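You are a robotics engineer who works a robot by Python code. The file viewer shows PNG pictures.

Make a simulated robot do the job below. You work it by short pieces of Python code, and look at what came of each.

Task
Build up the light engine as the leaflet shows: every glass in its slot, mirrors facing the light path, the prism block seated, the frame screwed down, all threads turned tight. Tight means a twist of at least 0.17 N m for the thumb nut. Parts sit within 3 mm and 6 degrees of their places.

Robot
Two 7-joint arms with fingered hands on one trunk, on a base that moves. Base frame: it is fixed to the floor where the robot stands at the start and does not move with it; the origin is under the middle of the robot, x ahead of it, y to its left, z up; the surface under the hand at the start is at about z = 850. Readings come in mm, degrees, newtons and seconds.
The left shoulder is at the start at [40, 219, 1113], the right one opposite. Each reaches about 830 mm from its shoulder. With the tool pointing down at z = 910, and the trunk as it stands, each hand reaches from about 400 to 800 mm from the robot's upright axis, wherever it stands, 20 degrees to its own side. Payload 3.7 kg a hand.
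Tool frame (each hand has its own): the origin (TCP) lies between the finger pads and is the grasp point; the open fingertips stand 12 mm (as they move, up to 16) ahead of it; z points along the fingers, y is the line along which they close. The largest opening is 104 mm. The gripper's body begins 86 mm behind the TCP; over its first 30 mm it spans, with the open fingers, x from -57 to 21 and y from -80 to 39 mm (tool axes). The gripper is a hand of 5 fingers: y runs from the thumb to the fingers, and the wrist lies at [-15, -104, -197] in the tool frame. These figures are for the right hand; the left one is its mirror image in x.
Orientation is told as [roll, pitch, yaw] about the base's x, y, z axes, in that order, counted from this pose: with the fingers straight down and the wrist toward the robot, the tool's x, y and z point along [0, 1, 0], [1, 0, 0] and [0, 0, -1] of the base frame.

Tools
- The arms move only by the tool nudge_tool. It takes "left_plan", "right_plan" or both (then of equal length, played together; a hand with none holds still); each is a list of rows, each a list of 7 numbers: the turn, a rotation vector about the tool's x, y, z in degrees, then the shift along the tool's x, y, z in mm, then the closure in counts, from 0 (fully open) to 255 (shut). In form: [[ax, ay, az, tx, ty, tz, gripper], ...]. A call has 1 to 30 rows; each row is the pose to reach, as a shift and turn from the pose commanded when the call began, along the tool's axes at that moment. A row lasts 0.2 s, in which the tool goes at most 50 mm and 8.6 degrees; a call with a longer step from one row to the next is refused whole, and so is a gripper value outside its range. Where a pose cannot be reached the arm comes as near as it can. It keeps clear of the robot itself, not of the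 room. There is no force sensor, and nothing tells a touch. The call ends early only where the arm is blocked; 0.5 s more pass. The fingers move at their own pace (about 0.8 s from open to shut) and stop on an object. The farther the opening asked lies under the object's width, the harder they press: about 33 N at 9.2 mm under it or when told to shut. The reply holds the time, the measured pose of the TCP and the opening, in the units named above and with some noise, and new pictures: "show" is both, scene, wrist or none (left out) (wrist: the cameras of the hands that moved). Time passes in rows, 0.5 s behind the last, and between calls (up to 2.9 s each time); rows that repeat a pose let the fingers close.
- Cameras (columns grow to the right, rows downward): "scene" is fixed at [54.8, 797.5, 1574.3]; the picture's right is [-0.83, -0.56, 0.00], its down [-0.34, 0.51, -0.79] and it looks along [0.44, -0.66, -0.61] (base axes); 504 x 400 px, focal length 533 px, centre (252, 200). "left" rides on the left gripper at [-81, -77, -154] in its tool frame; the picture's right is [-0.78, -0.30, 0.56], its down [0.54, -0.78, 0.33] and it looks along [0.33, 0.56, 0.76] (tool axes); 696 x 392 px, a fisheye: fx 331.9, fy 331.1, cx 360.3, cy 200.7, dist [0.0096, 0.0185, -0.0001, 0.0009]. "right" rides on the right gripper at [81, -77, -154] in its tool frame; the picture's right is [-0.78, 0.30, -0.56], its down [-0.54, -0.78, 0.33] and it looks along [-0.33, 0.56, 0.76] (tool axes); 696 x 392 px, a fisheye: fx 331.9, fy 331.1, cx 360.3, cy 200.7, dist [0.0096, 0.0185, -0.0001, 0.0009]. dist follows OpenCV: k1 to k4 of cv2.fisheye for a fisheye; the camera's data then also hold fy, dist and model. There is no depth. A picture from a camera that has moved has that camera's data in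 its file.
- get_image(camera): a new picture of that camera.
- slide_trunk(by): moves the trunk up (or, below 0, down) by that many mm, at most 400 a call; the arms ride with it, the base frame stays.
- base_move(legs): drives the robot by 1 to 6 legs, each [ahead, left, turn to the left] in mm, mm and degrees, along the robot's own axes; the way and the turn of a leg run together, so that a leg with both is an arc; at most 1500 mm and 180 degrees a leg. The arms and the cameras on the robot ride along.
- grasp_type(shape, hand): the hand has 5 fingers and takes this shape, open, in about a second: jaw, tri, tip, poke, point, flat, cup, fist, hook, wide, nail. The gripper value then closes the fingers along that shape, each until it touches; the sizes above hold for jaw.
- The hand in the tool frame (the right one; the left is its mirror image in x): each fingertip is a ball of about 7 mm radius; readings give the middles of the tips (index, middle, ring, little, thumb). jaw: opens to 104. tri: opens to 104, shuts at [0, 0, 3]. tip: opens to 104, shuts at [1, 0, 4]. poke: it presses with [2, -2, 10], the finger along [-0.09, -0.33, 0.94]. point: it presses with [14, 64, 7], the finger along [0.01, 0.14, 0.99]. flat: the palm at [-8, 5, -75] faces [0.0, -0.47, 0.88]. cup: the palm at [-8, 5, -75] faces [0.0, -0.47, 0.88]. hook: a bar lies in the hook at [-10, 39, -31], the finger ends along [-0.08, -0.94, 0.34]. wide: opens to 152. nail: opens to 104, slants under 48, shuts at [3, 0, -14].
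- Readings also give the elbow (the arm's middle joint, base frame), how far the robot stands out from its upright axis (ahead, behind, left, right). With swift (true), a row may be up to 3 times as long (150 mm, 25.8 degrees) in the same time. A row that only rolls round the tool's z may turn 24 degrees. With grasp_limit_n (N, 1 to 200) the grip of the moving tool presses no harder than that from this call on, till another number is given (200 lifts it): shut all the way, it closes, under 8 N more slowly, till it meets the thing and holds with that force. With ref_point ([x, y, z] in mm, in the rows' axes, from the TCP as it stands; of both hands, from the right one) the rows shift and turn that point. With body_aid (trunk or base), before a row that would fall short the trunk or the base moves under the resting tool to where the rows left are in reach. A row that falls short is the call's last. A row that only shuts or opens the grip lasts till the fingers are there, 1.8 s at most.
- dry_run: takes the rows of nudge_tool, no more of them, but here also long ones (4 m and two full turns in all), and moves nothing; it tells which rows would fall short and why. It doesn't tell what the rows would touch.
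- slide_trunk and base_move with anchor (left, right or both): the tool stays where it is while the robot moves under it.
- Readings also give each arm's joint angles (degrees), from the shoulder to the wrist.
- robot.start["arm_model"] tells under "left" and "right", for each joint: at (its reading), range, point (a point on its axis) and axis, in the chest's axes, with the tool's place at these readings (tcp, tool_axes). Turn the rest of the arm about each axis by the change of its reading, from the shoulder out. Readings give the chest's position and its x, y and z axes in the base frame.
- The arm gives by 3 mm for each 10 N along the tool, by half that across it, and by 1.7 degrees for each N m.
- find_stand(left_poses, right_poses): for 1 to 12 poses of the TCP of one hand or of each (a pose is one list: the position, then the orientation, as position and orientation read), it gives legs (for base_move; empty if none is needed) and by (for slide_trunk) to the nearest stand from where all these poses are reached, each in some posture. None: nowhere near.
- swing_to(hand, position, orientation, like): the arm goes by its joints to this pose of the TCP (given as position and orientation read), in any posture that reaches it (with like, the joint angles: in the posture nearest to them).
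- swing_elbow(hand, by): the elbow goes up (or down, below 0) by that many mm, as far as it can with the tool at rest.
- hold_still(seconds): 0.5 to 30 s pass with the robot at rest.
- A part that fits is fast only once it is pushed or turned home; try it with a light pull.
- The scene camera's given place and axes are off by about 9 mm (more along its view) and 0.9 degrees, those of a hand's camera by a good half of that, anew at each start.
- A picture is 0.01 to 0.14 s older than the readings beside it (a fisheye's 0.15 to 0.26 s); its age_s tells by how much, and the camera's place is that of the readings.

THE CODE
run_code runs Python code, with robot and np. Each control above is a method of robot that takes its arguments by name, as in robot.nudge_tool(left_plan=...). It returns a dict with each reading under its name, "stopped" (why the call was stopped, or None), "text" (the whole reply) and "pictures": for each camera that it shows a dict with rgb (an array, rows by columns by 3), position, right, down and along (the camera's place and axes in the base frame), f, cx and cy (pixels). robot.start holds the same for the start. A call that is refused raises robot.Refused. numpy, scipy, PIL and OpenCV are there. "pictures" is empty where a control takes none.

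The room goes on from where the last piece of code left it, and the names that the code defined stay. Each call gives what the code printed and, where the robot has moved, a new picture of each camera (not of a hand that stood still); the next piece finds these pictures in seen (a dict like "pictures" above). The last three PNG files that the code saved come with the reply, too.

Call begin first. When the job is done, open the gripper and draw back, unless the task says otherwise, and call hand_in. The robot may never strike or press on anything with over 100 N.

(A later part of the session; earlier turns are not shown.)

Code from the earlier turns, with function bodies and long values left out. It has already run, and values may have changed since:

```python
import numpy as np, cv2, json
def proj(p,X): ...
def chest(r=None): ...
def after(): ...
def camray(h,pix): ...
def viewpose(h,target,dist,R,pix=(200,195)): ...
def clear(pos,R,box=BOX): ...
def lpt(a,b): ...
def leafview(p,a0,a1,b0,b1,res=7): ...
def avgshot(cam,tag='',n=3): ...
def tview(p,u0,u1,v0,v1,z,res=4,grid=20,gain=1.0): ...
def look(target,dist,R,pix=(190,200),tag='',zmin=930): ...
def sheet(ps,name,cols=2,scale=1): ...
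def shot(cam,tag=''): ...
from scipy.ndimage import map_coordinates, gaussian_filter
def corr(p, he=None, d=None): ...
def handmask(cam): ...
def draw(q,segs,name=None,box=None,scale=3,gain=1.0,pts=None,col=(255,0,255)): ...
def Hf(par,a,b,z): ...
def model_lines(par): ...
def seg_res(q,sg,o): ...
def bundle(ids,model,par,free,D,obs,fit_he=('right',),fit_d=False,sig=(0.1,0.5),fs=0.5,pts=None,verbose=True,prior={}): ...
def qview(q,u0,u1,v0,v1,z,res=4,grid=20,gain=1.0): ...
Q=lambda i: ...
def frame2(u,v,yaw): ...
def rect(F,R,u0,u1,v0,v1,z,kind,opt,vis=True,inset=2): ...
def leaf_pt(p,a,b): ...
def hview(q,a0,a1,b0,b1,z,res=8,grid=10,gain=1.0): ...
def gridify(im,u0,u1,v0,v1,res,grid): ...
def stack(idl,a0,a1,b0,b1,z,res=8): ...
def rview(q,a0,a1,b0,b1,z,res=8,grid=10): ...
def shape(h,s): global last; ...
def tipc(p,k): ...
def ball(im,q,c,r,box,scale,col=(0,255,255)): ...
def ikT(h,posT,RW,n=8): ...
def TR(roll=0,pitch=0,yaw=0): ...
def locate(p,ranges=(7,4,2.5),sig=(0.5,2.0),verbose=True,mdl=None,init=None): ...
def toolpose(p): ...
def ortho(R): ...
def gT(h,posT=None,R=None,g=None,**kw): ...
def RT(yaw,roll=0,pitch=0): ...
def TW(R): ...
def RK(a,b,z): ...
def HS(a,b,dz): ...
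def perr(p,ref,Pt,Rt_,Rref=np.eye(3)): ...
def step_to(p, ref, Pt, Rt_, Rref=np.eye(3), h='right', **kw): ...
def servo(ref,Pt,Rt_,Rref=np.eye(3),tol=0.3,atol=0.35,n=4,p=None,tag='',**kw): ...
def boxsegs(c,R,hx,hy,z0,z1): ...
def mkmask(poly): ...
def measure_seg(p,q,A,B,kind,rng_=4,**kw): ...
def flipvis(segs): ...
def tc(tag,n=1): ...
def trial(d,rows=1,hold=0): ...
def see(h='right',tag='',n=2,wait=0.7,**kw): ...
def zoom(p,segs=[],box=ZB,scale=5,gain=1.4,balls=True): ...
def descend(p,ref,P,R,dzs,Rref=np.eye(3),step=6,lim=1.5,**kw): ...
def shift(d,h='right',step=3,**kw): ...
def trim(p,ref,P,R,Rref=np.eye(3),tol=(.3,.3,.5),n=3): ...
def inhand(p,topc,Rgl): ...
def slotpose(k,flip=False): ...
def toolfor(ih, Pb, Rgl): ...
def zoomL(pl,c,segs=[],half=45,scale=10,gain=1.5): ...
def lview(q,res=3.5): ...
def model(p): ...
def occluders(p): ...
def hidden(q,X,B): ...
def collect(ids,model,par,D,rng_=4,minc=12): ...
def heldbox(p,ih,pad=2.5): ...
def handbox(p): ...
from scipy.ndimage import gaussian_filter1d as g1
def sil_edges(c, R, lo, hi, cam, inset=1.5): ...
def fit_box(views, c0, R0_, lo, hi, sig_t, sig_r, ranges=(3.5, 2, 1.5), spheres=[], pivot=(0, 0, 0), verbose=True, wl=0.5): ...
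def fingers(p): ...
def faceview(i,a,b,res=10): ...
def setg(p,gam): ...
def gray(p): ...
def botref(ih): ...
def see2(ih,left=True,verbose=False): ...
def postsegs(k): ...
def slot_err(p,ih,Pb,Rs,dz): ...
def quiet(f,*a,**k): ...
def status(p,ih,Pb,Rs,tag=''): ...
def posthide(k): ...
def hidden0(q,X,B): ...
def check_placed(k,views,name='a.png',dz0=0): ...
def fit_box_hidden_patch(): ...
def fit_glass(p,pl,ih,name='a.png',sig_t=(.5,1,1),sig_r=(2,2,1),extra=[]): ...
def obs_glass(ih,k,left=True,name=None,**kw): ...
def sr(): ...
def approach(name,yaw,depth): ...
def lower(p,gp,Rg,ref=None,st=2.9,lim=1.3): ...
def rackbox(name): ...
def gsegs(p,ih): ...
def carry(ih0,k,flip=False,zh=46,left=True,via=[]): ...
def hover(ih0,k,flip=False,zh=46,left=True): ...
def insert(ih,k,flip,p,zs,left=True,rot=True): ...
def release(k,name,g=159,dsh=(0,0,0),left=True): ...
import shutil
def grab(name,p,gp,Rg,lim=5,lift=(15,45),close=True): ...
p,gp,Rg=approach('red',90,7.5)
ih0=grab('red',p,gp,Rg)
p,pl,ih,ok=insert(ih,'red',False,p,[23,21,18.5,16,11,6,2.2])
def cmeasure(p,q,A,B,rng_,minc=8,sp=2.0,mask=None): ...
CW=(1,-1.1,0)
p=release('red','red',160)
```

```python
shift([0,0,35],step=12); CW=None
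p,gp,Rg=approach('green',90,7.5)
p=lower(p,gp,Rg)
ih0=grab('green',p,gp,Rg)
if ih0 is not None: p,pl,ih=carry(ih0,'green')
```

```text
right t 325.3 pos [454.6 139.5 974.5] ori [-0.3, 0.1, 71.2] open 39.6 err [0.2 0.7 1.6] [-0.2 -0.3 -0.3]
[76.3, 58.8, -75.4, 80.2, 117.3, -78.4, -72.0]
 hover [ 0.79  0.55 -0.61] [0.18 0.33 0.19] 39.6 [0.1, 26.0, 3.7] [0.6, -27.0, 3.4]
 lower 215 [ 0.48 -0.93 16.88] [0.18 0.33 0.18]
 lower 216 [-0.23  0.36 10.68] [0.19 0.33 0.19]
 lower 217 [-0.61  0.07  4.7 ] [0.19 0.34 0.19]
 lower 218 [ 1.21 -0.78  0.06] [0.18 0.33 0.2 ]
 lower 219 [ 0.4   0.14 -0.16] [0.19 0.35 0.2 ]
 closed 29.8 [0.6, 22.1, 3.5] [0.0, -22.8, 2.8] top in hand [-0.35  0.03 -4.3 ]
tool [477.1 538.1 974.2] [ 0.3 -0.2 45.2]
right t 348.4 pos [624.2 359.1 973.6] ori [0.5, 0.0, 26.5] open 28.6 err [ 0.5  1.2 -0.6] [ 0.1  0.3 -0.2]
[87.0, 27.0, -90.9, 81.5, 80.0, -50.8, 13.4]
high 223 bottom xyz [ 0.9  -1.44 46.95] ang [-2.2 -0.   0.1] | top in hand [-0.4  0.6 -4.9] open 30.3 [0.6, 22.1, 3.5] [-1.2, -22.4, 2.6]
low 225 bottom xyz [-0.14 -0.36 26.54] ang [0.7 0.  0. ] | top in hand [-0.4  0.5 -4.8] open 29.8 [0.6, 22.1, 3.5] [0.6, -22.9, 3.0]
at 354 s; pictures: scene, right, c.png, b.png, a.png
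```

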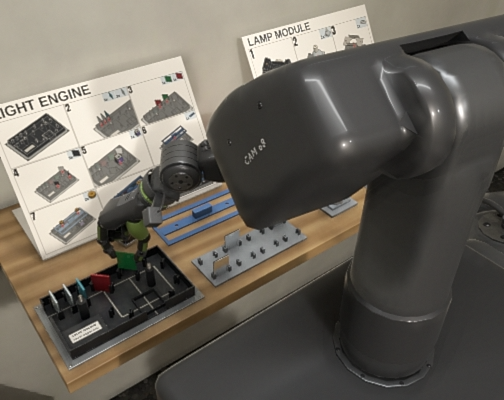

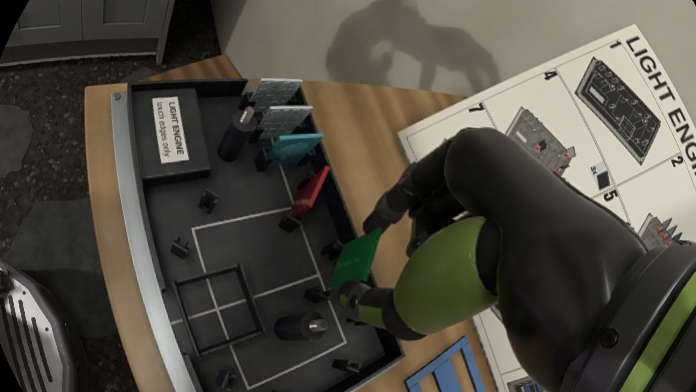

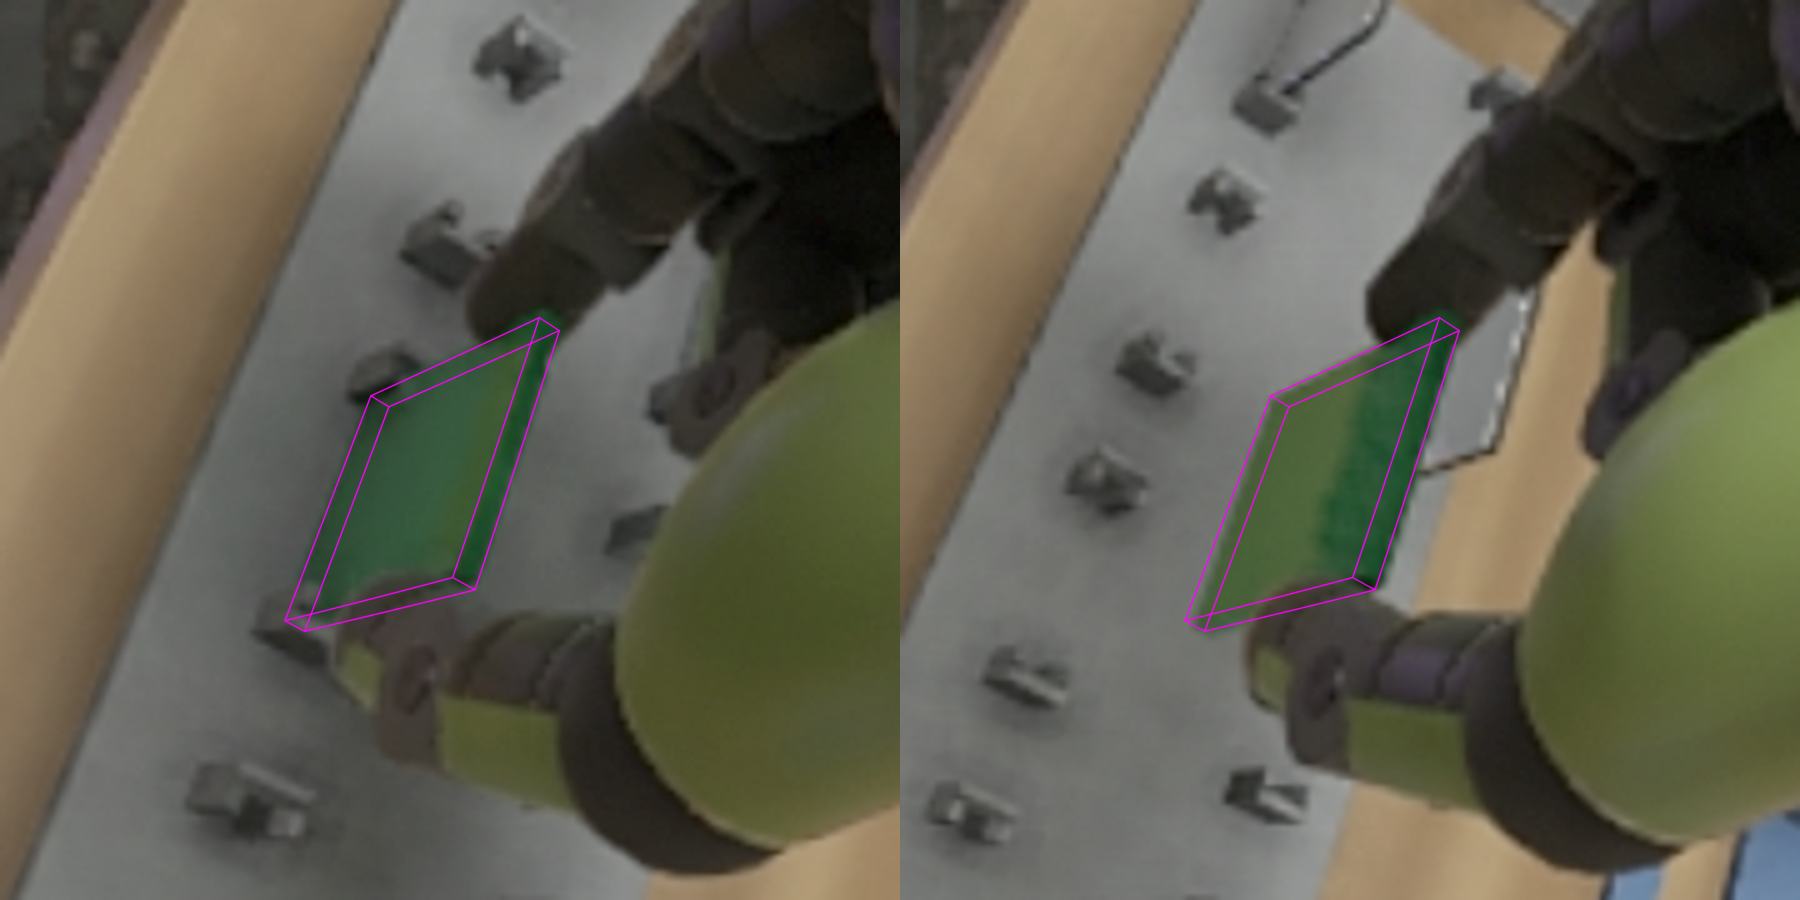

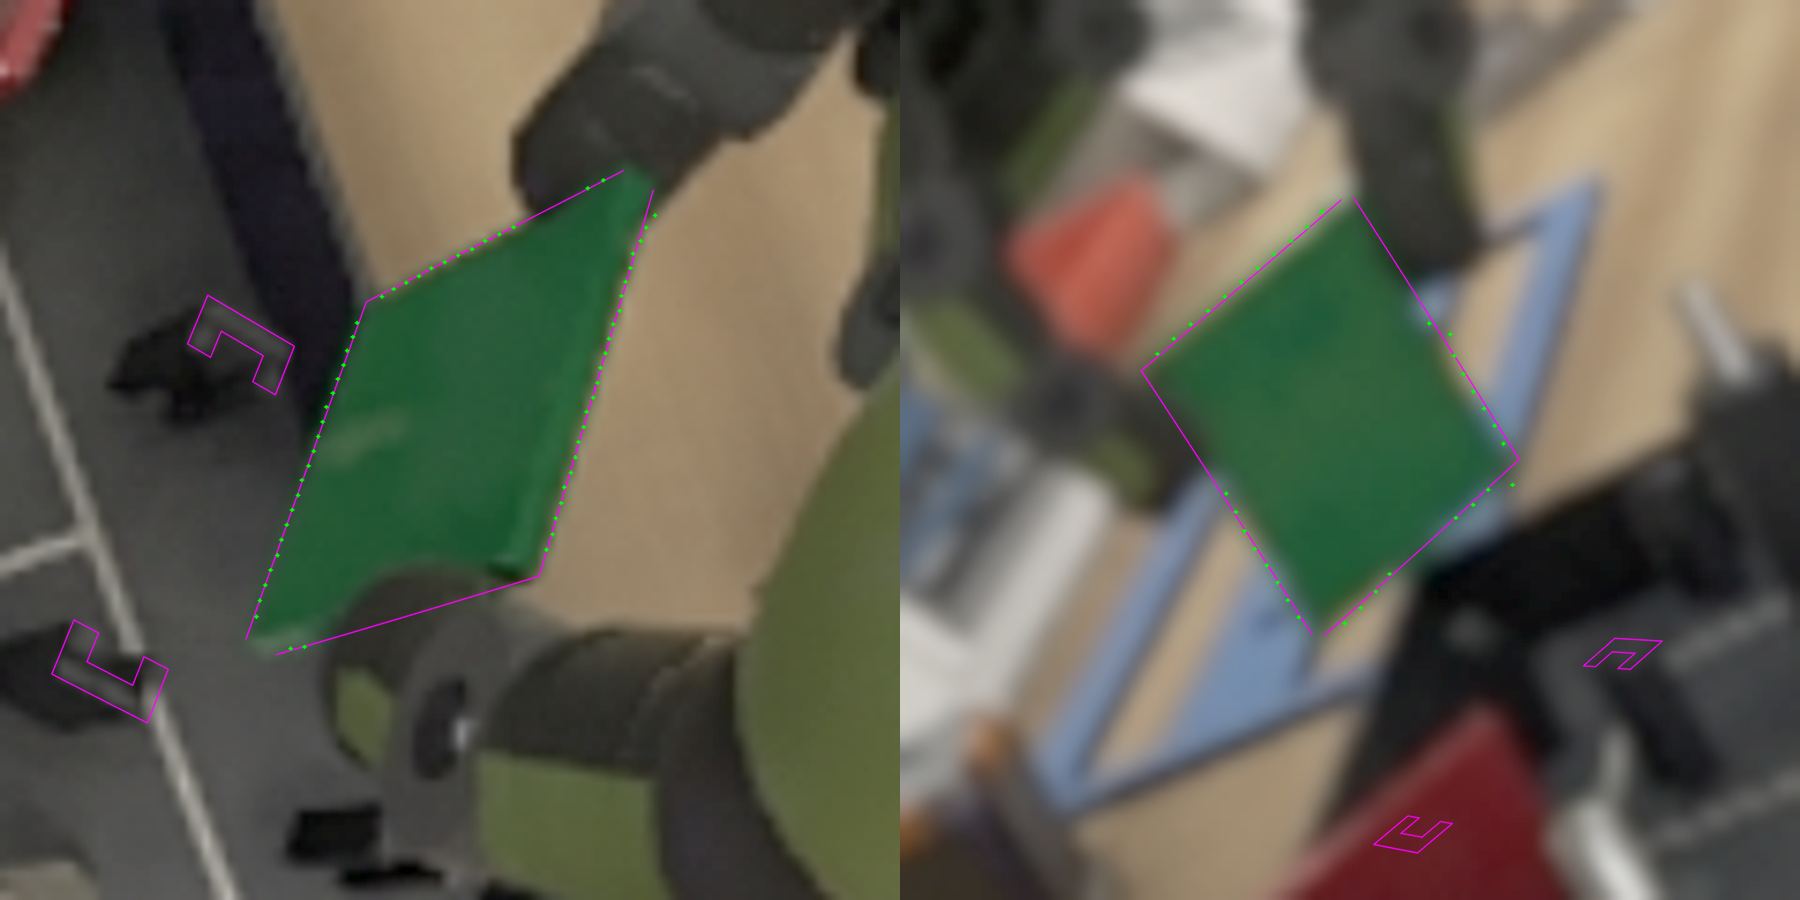

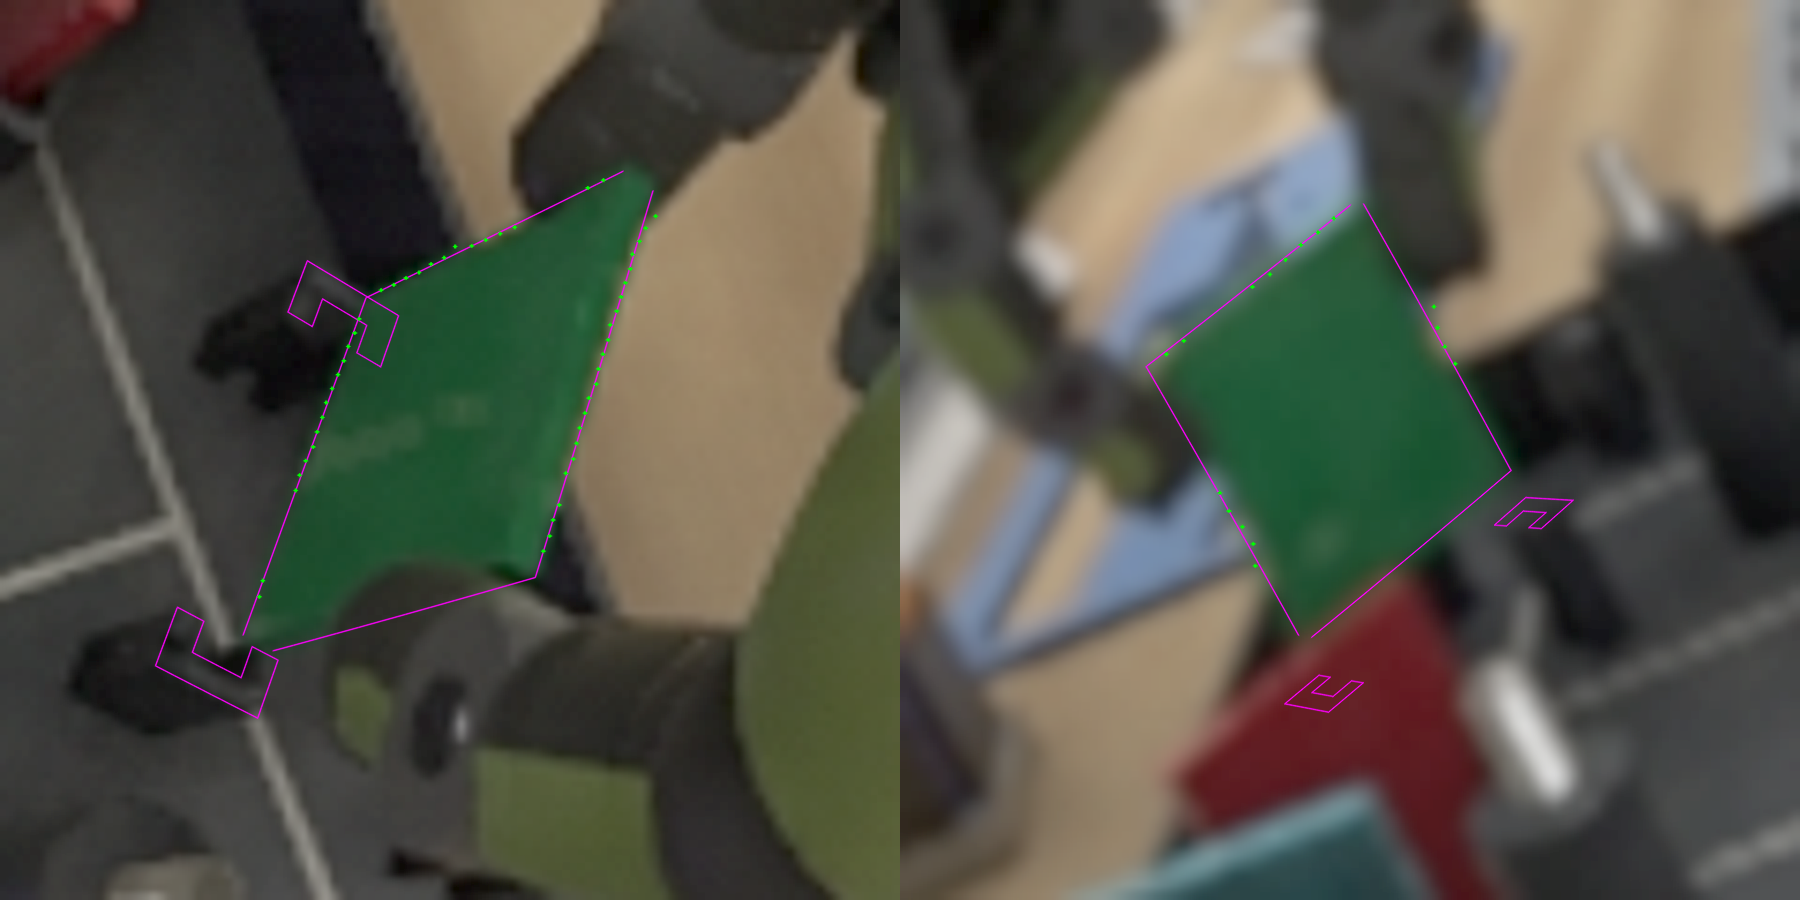

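```python
CW=(-.7,1.2,-.5)
p,pl,ih,ok=insert(ih,'green',False,p,[23,21,18.5,16,11,6,2.2])
if ok: p=release('green','green',160)
```

```text
z23 227 bottom xyz [ 0.29  1.14 22.4 ] ang [ 0.5 -0.2  0.1] | top in hand [-0.4  0.7 -4.5] open 29.8 [0.6, 22.1, 3.5] [0.6, -22.9, 3.0]
z21 229 bottom xyz [ 0.03 -0.47 21.15] ang [ 0.4 -0.2  0. ] | top in hand [-0.5  0.8 -4.5] open 29.8 [0.6, 22.1, 3.5] [0.6, -22.9, 3.0]
z18.5 231 bottom xyz [-0.32 -0.69 18.92] ang [ 0.3 -0.2  0.3] | top in hand [-0.3  0.7 -4.8] open 29.8 [0.6, 22.1, 3.5] [0.6, -22.9, 3.0]
z16 233 bottom xyz [-0.46 -0.08 16.38] ang [0.1 0.  0.3] | top in hand [-0.4  0.6 -4.9] open 29.8 [0.6, 22.1, 3.5] [0.6, -22.9, 3.0]
z11 235 bottom xyz [-0.5  -0.22 11.13] ang [ 0.3 -0.1  0.2] | top in hand [-0.3  0.5 -5.1] open 29.8 [0.6, 22.1, 3.5] [0.6, -22.9, 3.0]
z6 237 bottom xyz [-0.45 -0.01  5.37] ang [0.3 0.2 0. ] | top in hand [-0.2  0.4 -5.4] open 29.8 [0.6, 22.1, 3.5] [0.6, -22.9, 3.0]
z2.2 239 bottom xyz [-0.48  0.02  2.55] ang [ 0.4 -0.8 -0. ] | top in hand [ 0.1  0.2 -5.8] open 29.8 [0.6, 22.1, 3.5] [0.6, -22.9, 3.0]
 open 38.8 [-0.1, 26.9, 4.5] [0.0, -27.0, 2.2]
box d rot [-0.12  0.68 -0.48] t [-0.43  0.15  0.69] sd [0.71 0.23 0.37 0.2  0.26 0.48] n 66 med 0.11
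green top [-0.19  0.19 40.49] bottom [-0.65  0.11  2.49]
at 372 s; pictures: scene, right, a.png
```

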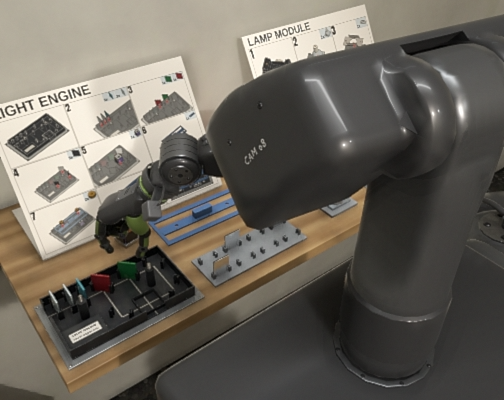

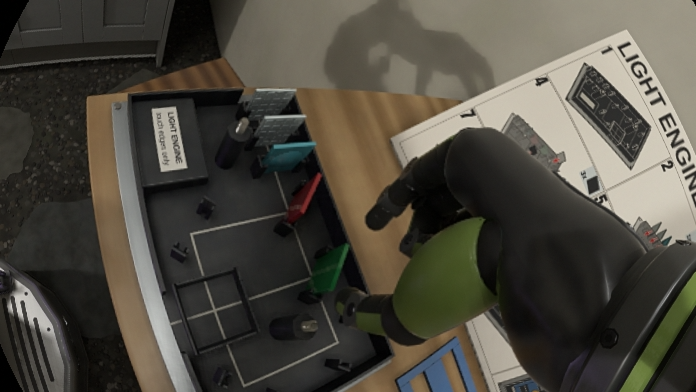

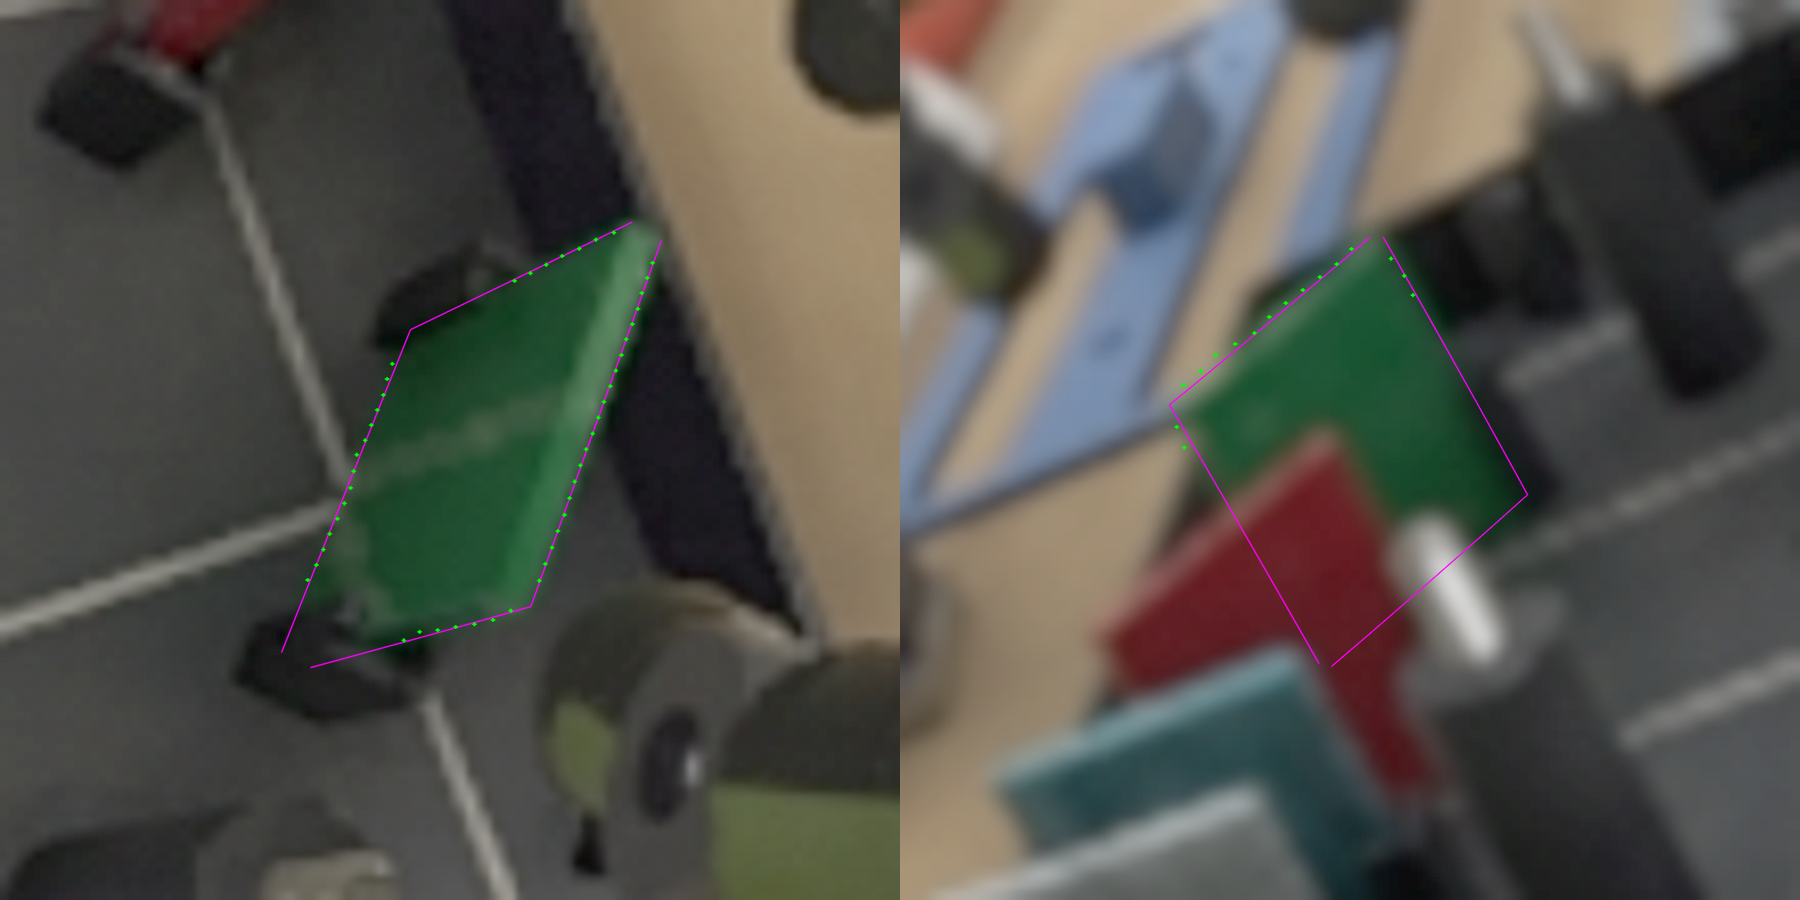

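```python
shift([0,0,35],step=12); CW=None
p,gp,Rg=approach('mir2',90,7.5)
p=lower(p,gp,Rg)
ih0=grab('mir2',p,gp,Rg)
if ih0 is not None: p,pl,ih=carry(ih0,'mA')
```

```text
right t 375.3 pos [515.8 179.7 971.8] ori [0.2, -0.4, 71.3] open 39.6 err [-0.7  0.6 -1.1] [ 0.4  0.1 -0.2]
[78.8, 46.6, -77.0, 70.3, 115.7, -77.6, -69.7]
 hover [0.45 0.07 0.78] [-0.16 -0.31  0.24] 39.6 [-0.1, 26.9, 4.5] [0.3, -28.0, 3.5]
 lower 245 [ 0.25  0.51 19.17] [-0.15 -0.32  0.24]
 lower 246 [ 0.71 -0.25 12.89] [-0.14 -0.33  0.24]
 lower 247 [-0.63  0.63  7.06] [-0.15 -0.33  0.23]
 lower 248 [0.6  0.34 1.69] [-0.14 -0.33  0.24]
 lower 249 [ 0.09 -0.05 -1.04] [-0.15 -0.32  0.23]
 closed 28.8 [-0.3, 20.4, 4.0] [0.3, -23.9, 3.9] top in hand [-0.35  0.06 -5.18]
tool [477.1 486.  973.3] [-0.3  0.2 45.3]
right t 396.8 pos [607.6 309.  972. ] ori [-0.2, 0.1, 26.5] open 29.9 err [ 0.5  0.4 -1.3] [ 0.1  0.  -0.2]
[87.3, 34.1, -91.0, 84.4, 83.0, -50.7, 7.9]
high 253 bottom xyz [-0.23 -0.93 45.48] ang [-0.7  1.4 -1.1] | top in hand [-0.6  0.  -4.9] open 29.4 [-0.3, 20.4, 4.0] [0.8, -23.2, 3.2]
low 255 bottom xyz [ 1.33  1.1  26.66] ang [-0.  -0.4  1.3] | top in hand [-1.   0.3 -5.2] open 29.7 [-0.3, 20.4, 4.0] [-0.3, -23.9, 3.0]
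at 402 s; pictures: scene, right, c.png, b.png, a.png
```

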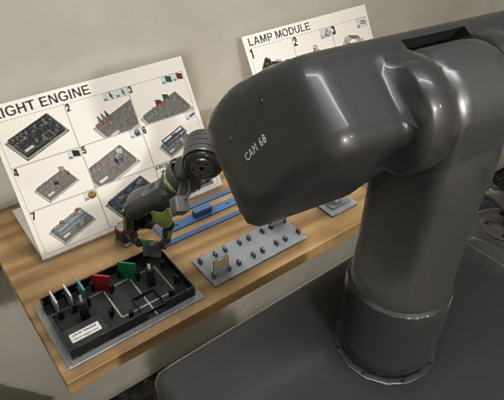

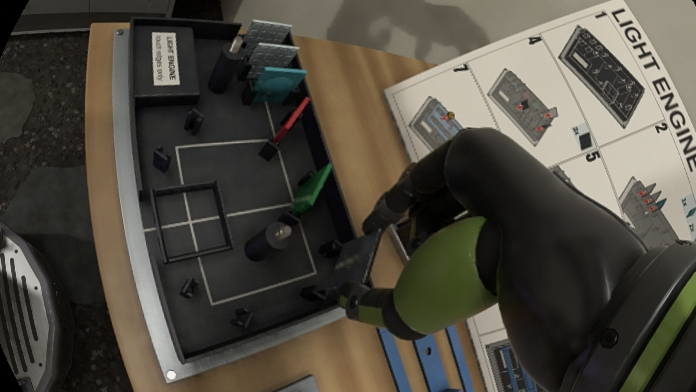

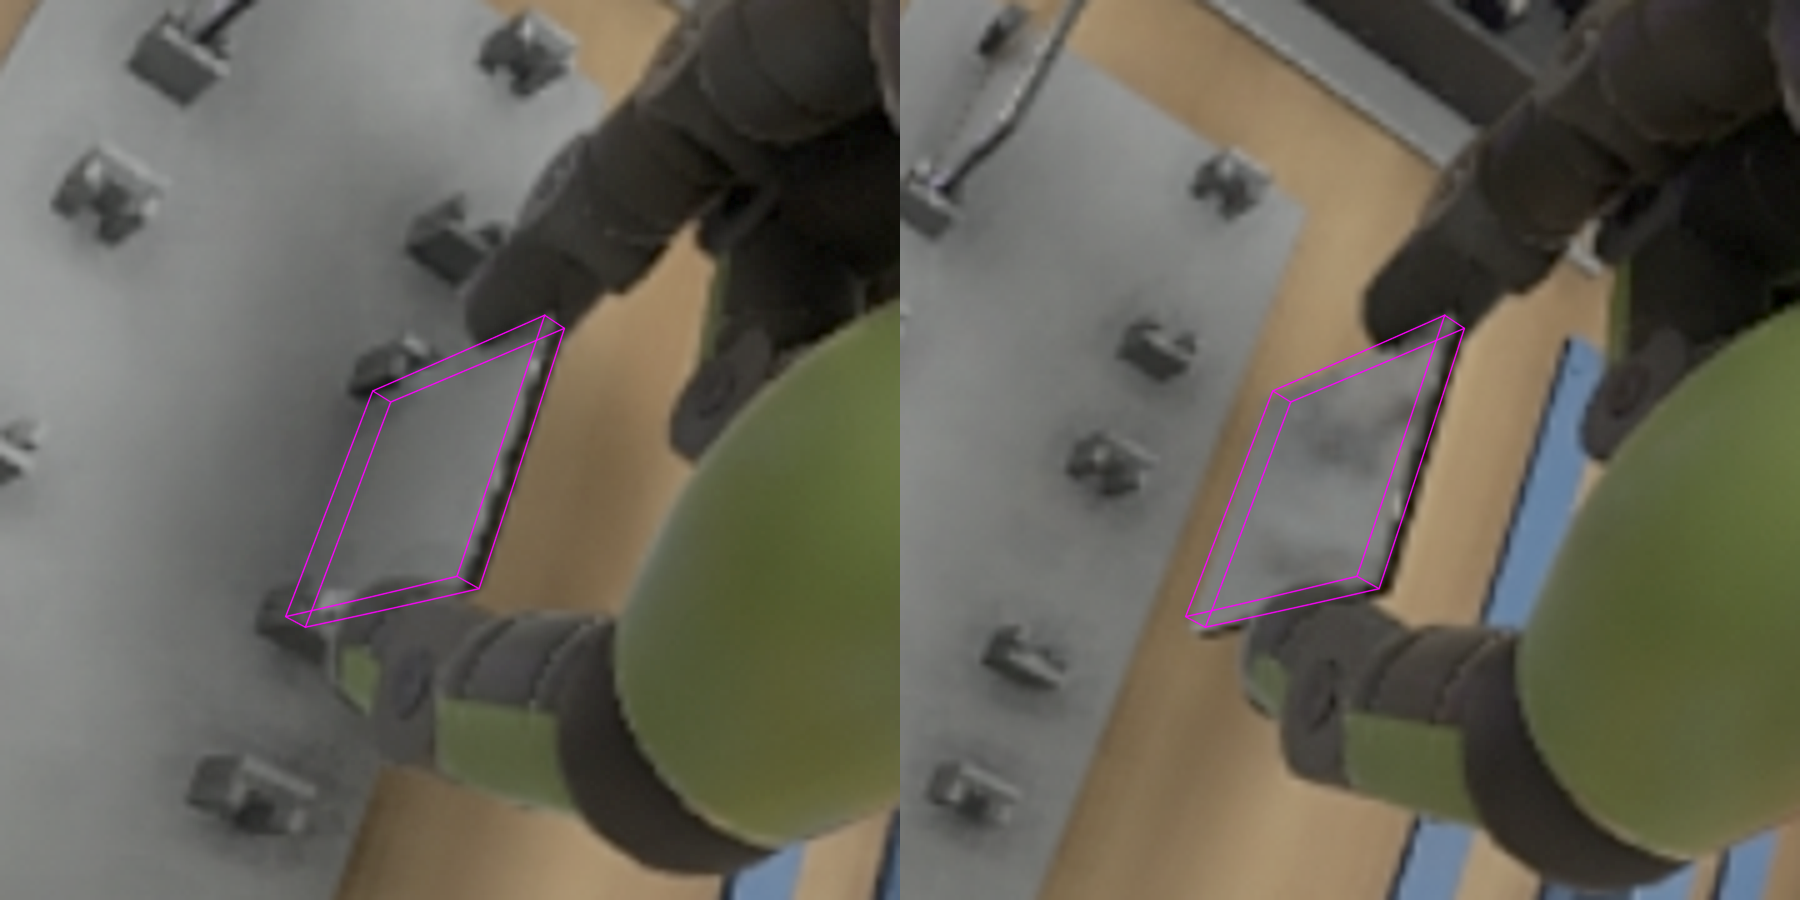

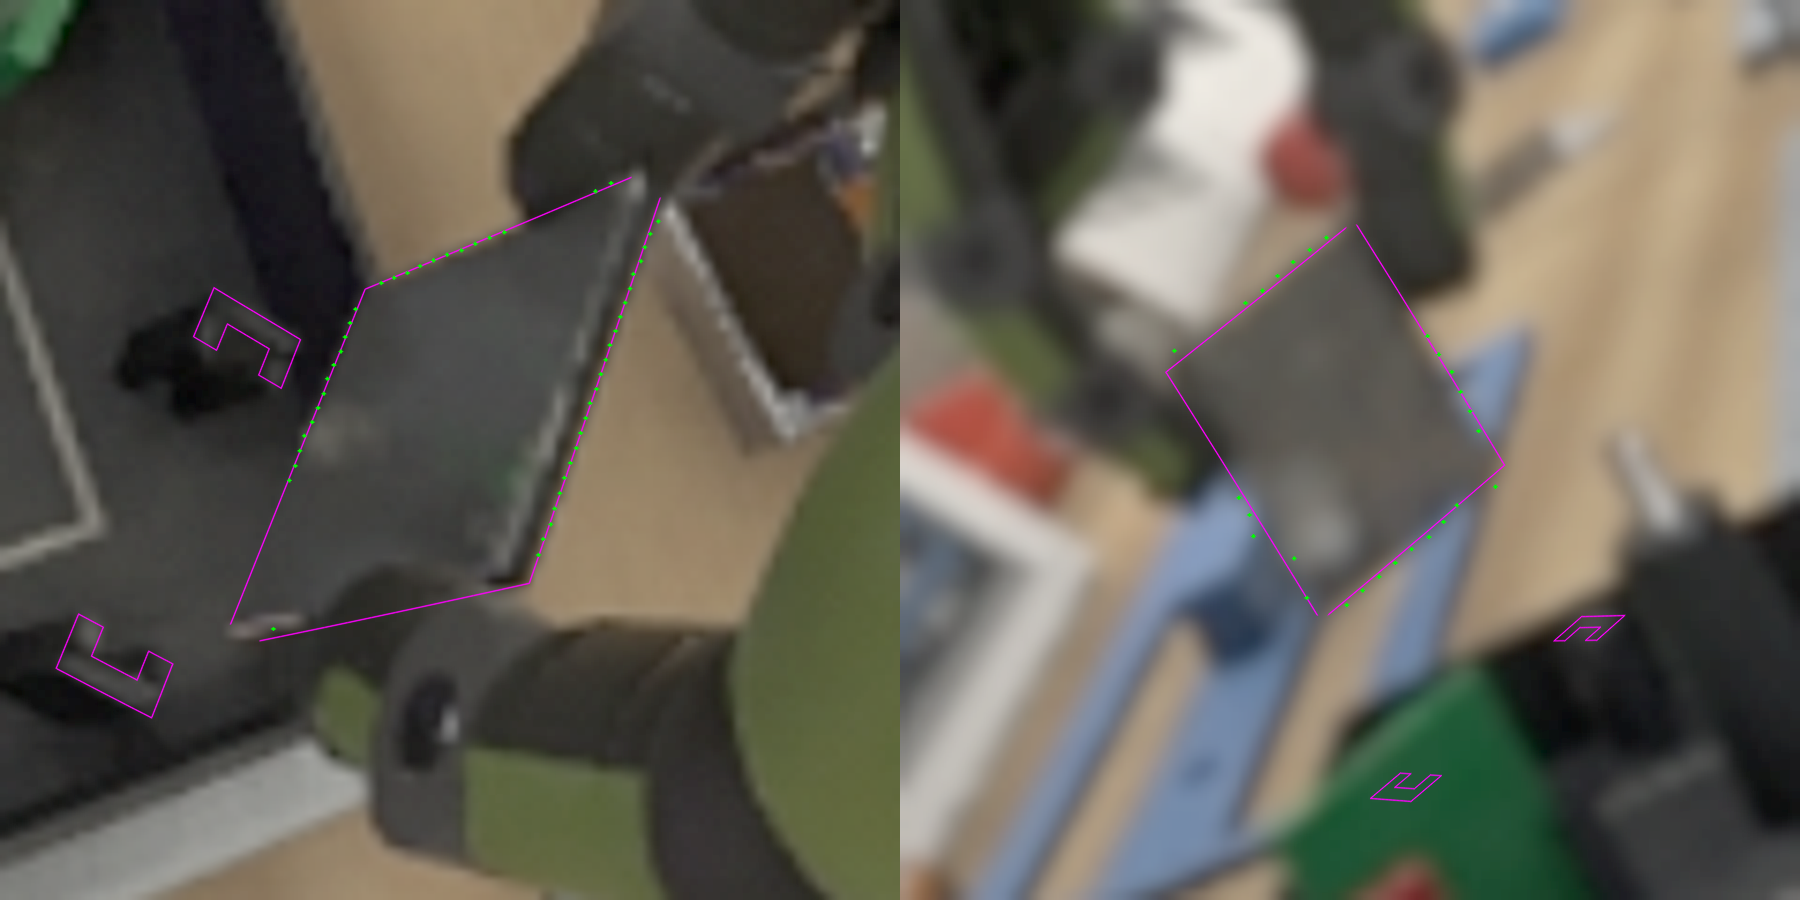

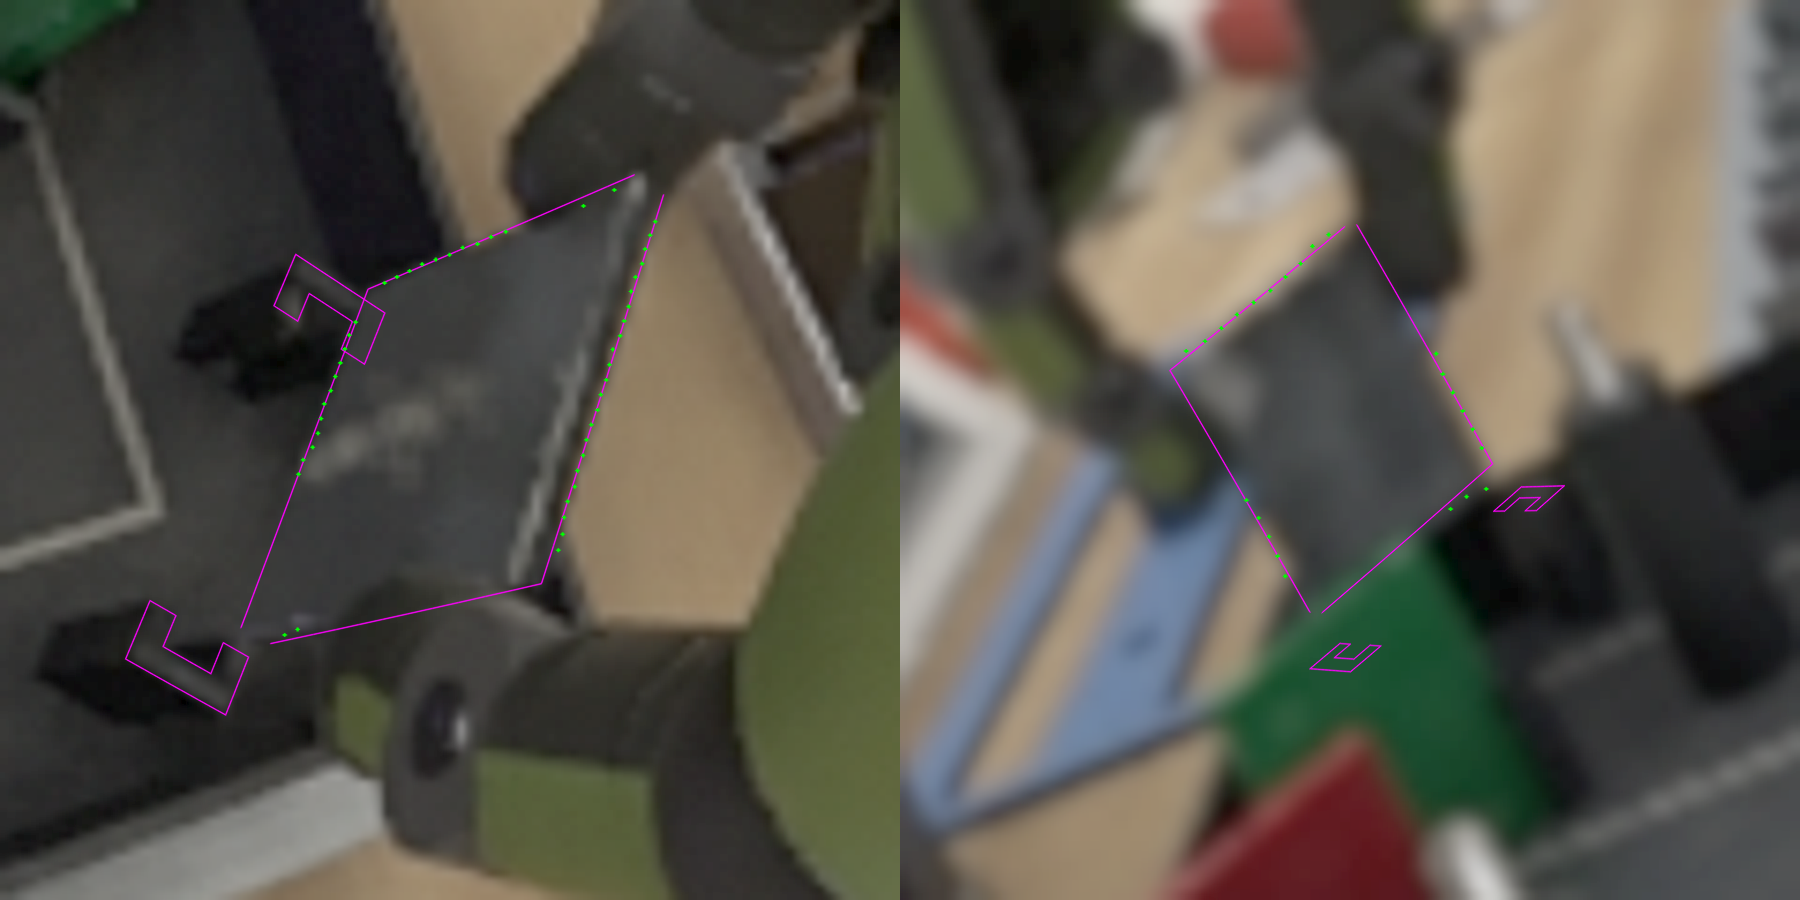

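```python
p,pl,ih,ok=insert(ih,'mA',False,p,[23,21,18.5,16,11,6,2.2])
shutil.copy('a.png','b.png')
if ok: p=release('mA','mir2',160)
```

```text
z23 257 bottom xyz [-1.06  0.1  22.97] ang [ 0.3 -0.1  0.9] | top in hand [-0.8 -0.2 -5. ] open 29.6 [-0.3, 20.4, 4.0] [-0.3, -24.3, 2.9]
z21 259 bottom xyz [-1.000e-02  6.200e-01  2.043e+01] ang [ 1.5 -0.6 -1.2] | top in hand [-0.3 -0.2 -4.7] open 29.6 [-0.3, 20.4, 4.0] [-0.3, -24.3, 2.9]
z18.5 261 bottom xyz [-0.16  0.96 18.69] ang [ 2.3 -0.8 -1.6] | top in hand [ 0.  -0.7 -4.9] open 29.6 [-0.3, 20.4, 4.0] [-0.3, -24.3, 2.9]
z16 263 bottom xyz [-1.1  -0.29 16.74] ang [ 2.3  1.2 -1.6] | top in hand [-0.1 -0.8 -5.8] open 28.9 [-0.3, 20.4, 4.0] [-0.3, -24.1, 2.6]
z11 265 bottom xyz [-1.12 -0.03 11.65] ang [ 3.1  0.8 -2.2] | top in hand [ 0.1 -0.5 -5.7] open 29.2 [-0.3, 20.4, 4.0] [0.4, -23.6, 2.8]
z6 267 bottom xyz [-0.67 -0.75  6.21] ang [ 2.5 -0.3 -0.3] | top in hand [ 0.4 -0.6 -5.5] open 28.8 [-0.2, 22.1, 4.4] [0.4, -23.6, 2.8]
z2.2 269 bottom xyz [-2.07 -1.69  1.45] ang [1.8 1.  0.2] | top in hand [ 0.5 -1.1 -5.2] open 28.8 [-0.2, 22.1, 4.4] [0.4, -23.6, 2.8]
 open 39.2 [-0.1, 26.5, 4.1] [-0.5, -28.0, 3.3]
box d rot [-0.45  0.59  0.05] t [-0.58  0.27 -2.53] sd [0.77 0.45 0.48 0.3  0.3  0.73] n 46 med 0.14
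mA top [-0.37  0.43 37.27] bottom [-0.76  0.13 -0.73]
at 419 s; pictures: scene, right, b.png, a.png
```

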